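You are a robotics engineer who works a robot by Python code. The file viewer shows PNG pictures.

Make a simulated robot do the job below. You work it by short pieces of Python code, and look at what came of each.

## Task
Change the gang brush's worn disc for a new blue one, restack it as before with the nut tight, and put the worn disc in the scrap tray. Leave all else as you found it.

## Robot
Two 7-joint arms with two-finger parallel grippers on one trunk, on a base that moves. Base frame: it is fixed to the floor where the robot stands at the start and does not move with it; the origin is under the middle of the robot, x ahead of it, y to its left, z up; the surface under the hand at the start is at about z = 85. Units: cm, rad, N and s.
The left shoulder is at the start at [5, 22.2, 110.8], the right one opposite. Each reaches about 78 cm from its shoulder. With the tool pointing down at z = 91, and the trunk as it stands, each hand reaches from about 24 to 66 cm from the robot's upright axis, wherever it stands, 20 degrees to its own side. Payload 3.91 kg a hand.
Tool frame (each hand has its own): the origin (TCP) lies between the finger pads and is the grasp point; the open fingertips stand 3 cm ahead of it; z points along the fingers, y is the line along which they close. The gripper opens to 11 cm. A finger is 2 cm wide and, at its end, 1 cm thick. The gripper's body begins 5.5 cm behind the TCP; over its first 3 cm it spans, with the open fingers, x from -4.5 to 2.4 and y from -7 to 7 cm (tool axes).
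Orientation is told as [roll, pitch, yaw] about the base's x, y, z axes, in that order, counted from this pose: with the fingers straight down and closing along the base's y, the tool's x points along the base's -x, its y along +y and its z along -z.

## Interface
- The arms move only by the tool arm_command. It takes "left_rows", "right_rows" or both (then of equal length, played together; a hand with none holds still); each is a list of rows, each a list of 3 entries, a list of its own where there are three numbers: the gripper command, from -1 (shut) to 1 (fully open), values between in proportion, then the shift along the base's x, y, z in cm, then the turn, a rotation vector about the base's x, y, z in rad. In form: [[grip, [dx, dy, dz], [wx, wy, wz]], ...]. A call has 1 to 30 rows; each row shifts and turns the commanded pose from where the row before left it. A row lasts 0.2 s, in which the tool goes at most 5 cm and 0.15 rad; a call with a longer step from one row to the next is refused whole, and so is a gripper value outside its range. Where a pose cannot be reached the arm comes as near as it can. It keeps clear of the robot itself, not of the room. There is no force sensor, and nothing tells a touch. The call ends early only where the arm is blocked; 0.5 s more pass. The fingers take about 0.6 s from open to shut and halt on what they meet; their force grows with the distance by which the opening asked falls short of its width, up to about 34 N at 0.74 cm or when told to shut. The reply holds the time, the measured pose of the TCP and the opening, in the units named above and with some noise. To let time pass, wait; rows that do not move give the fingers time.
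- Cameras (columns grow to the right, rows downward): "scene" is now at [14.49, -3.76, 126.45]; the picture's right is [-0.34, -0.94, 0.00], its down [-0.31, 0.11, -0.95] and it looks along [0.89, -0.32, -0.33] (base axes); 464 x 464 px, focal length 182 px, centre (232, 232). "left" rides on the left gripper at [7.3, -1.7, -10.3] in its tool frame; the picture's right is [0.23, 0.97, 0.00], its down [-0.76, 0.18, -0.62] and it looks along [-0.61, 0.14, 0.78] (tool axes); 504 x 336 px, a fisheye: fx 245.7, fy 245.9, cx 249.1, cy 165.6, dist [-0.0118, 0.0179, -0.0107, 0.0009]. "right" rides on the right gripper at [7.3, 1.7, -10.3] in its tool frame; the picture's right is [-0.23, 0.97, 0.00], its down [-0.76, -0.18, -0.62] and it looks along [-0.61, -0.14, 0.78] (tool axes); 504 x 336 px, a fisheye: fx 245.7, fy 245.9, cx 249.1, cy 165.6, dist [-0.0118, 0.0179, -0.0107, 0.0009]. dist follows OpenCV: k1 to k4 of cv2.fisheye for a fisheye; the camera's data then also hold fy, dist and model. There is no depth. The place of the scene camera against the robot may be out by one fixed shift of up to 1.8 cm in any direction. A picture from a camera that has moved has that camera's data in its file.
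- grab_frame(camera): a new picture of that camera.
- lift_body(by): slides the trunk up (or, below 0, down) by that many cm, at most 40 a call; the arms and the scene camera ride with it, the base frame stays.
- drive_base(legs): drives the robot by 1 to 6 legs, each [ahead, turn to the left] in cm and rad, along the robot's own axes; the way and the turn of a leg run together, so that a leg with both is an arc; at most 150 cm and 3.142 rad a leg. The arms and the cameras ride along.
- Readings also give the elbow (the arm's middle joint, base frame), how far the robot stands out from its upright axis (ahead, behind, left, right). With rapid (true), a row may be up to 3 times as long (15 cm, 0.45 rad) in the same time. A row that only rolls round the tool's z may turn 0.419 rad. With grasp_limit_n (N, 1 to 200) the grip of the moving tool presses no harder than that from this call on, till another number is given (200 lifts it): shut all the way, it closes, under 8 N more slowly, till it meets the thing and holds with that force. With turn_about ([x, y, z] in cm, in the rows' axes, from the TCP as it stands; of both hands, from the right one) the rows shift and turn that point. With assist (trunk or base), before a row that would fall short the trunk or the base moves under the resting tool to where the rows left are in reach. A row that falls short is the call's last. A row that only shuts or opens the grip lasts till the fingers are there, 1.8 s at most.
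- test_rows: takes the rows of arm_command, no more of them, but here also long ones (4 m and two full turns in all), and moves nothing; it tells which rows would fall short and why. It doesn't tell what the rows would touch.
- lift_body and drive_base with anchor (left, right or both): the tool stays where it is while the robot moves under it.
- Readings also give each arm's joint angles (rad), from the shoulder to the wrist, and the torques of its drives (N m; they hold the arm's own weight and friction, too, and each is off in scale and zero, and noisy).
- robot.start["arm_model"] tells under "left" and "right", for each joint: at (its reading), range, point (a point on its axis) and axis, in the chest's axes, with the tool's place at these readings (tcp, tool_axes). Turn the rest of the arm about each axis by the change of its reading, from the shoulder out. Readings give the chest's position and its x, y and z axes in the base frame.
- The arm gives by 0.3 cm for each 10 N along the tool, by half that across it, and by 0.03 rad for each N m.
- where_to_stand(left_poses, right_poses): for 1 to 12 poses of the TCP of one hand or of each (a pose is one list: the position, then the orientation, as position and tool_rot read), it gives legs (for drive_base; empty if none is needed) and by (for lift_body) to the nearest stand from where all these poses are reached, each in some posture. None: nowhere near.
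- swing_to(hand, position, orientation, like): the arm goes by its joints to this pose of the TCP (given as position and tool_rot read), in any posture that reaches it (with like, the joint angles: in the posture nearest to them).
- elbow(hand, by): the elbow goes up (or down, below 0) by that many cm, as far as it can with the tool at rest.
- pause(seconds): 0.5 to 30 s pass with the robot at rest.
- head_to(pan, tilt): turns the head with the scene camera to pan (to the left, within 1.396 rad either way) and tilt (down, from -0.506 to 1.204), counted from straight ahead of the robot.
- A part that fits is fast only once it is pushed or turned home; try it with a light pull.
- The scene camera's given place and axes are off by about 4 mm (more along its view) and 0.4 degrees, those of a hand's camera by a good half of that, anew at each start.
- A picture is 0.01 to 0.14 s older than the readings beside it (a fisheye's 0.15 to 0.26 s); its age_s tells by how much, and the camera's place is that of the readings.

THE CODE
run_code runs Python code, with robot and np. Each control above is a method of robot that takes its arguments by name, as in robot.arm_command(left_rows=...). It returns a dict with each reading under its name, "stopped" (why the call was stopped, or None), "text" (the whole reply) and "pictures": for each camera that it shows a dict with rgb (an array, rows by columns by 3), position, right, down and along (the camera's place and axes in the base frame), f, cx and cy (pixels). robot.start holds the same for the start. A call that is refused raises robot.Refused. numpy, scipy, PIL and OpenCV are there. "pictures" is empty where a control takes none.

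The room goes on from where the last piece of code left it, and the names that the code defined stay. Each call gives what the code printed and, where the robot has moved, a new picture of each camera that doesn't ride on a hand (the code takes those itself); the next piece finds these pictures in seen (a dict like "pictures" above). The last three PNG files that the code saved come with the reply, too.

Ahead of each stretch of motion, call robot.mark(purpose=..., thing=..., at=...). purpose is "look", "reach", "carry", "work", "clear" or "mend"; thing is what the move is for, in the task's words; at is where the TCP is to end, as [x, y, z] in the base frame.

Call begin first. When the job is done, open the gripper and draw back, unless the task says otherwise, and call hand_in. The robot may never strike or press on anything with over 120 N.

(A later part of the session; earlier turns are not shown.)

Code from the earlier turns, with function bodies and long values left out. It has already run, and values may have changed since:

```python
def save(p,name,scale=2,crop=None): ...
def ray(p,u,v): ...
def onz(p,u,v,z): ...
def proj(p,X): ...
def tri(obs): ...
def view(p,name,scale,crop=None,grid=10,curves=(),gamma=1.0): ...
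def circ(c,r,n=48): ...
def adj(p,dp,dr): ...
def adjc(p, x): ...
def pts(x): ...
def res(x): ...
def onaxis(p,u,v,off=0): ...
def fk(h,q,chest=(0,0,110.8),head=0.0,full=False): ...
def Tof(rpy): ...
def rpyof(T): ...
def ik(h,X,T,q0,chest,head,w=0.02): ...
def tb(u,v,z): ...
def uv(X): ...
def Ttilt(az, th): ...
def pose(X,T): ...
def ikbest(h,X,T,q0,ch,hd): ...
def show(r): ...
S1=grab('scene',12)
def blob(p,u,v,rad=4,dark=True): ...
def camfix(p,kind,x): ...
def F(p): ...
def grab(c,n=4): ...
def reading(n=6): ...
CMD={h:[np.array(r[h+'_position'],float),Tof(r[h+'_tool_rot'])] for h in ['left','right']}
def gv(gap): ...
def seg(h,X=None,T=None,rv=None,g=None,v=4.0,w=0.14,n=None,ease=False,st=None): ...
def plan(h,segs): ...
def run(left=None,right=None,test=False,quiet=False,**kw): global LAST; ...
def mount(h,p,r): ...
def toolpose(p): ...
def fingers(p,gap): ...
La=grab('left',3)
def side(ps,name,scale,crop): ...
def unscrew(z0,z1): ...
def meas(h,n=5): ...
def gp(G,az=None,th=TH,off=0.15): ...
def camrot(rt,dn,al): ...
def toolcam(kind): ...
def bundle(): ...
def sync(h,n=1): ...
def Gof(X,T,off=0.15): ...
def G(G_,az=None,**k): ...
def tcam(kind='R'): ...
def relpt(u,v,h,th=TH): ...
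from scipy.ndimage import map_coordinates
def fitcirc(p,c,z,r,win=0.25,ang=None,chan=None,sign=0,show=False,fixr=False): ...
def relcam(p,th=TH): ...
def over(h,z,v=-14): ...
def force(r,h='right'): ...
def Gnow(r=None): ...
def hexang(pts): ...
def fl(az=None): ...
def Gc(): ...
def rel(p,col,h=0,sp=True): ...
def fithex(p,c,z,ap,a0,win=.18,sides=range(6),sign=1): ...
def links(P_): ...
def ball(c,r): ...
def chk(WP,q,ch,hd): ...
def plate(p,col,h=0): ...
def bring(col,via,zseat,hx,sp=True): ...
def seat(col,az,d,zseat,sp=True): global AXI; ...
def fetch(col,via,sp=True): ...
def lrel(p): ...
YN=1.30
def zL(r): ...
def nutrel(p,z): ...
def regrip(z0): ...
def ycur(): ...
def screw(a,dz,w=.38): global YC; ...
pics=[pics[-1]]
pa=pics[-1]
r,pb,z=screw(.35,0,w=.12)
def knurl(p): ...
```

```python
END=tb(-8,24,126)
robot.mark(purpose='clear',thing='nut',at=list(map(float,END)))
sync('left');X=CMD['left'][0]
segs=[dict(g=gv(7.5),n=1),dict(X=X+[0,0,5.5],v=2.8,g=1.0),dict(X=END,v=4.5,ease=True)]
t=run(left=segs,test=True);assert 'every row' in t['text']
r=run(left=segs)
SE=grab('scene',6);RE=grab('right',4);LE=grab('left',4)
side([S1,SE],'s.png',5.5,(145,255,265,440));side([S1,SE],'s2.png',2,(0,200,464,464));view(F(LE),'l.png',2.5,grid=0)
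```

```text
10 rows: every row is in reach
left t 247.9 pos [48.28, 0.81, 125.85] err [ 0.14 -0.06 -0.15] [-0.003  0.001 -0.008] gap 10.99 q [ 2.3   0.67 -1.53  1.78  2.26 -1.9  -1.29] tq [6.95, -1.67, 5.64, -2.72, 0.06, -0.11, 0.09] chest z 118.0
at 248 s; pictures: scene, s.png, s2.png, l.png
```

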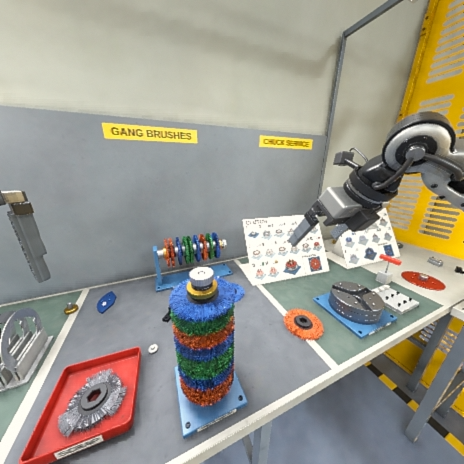

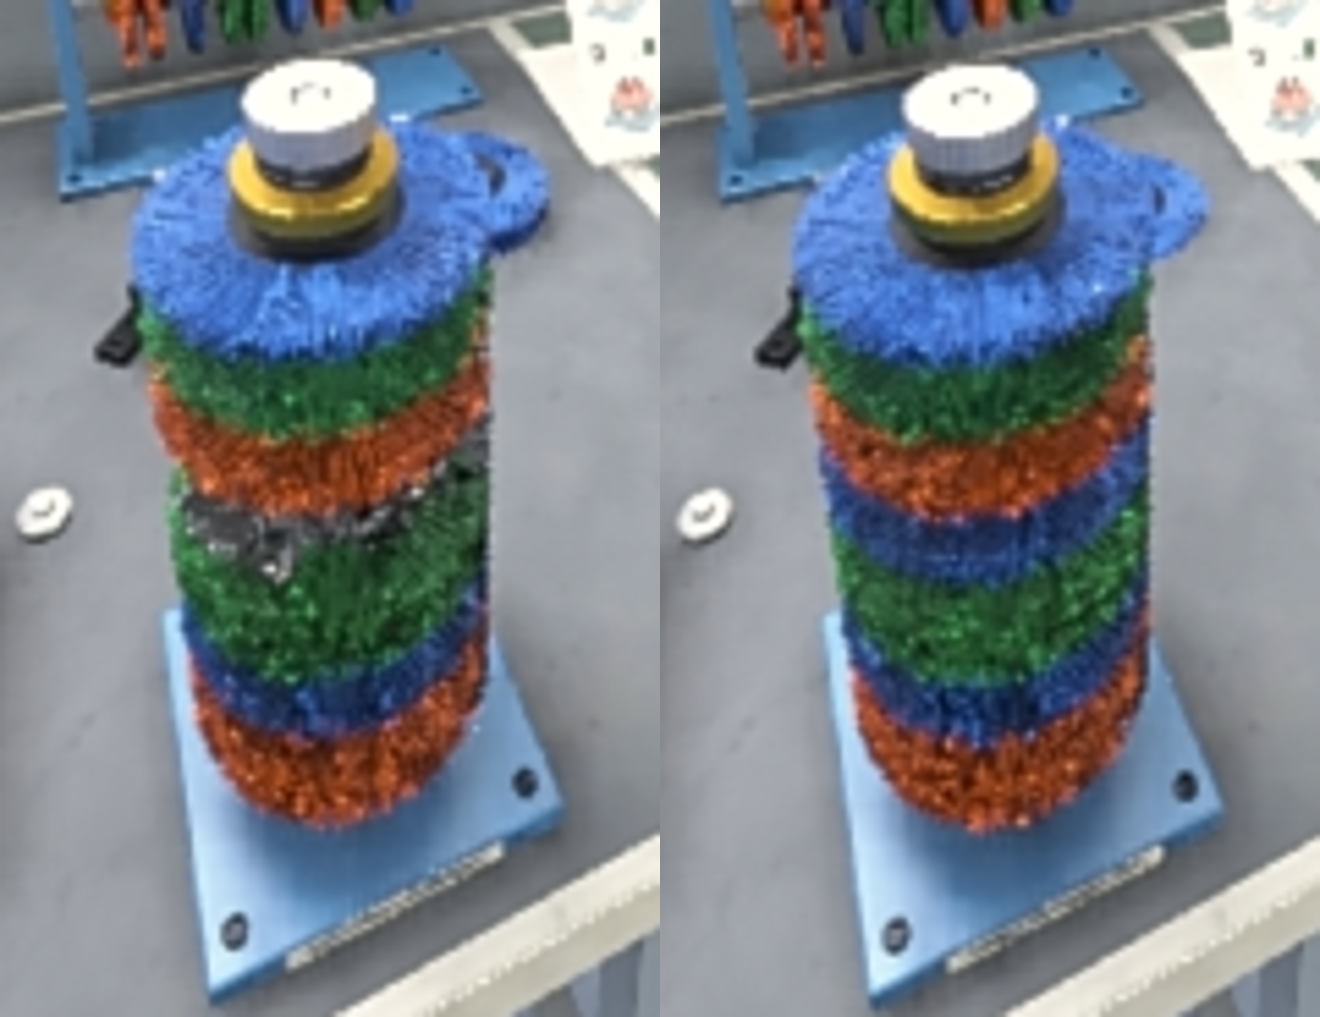

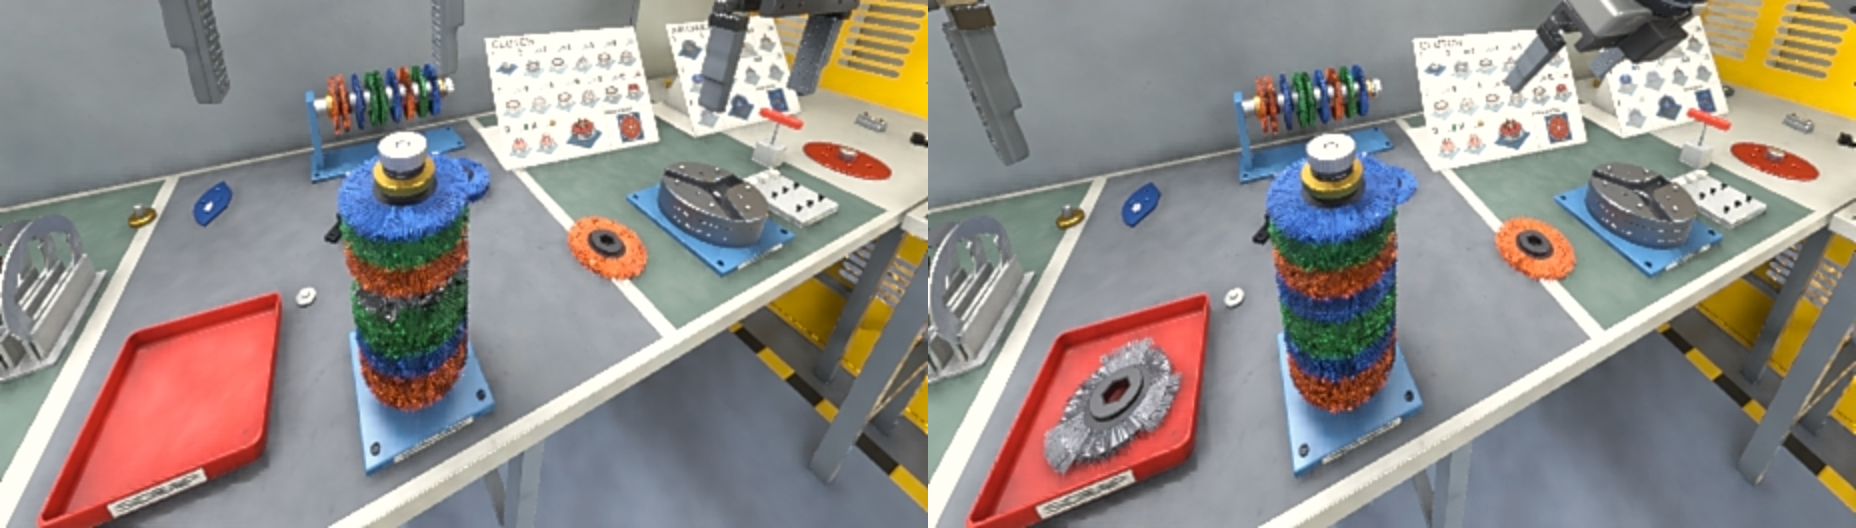

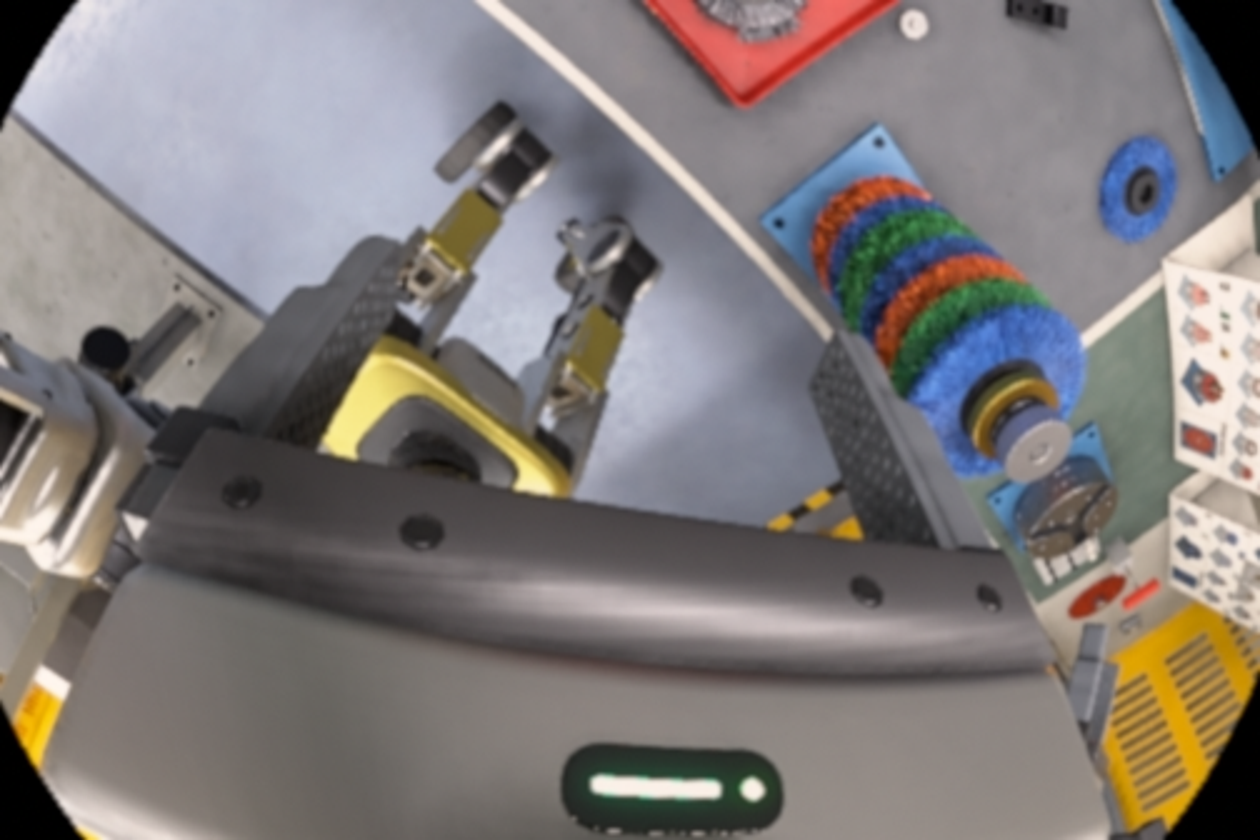

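Request:
hand_in()

```text
Handed in.
```

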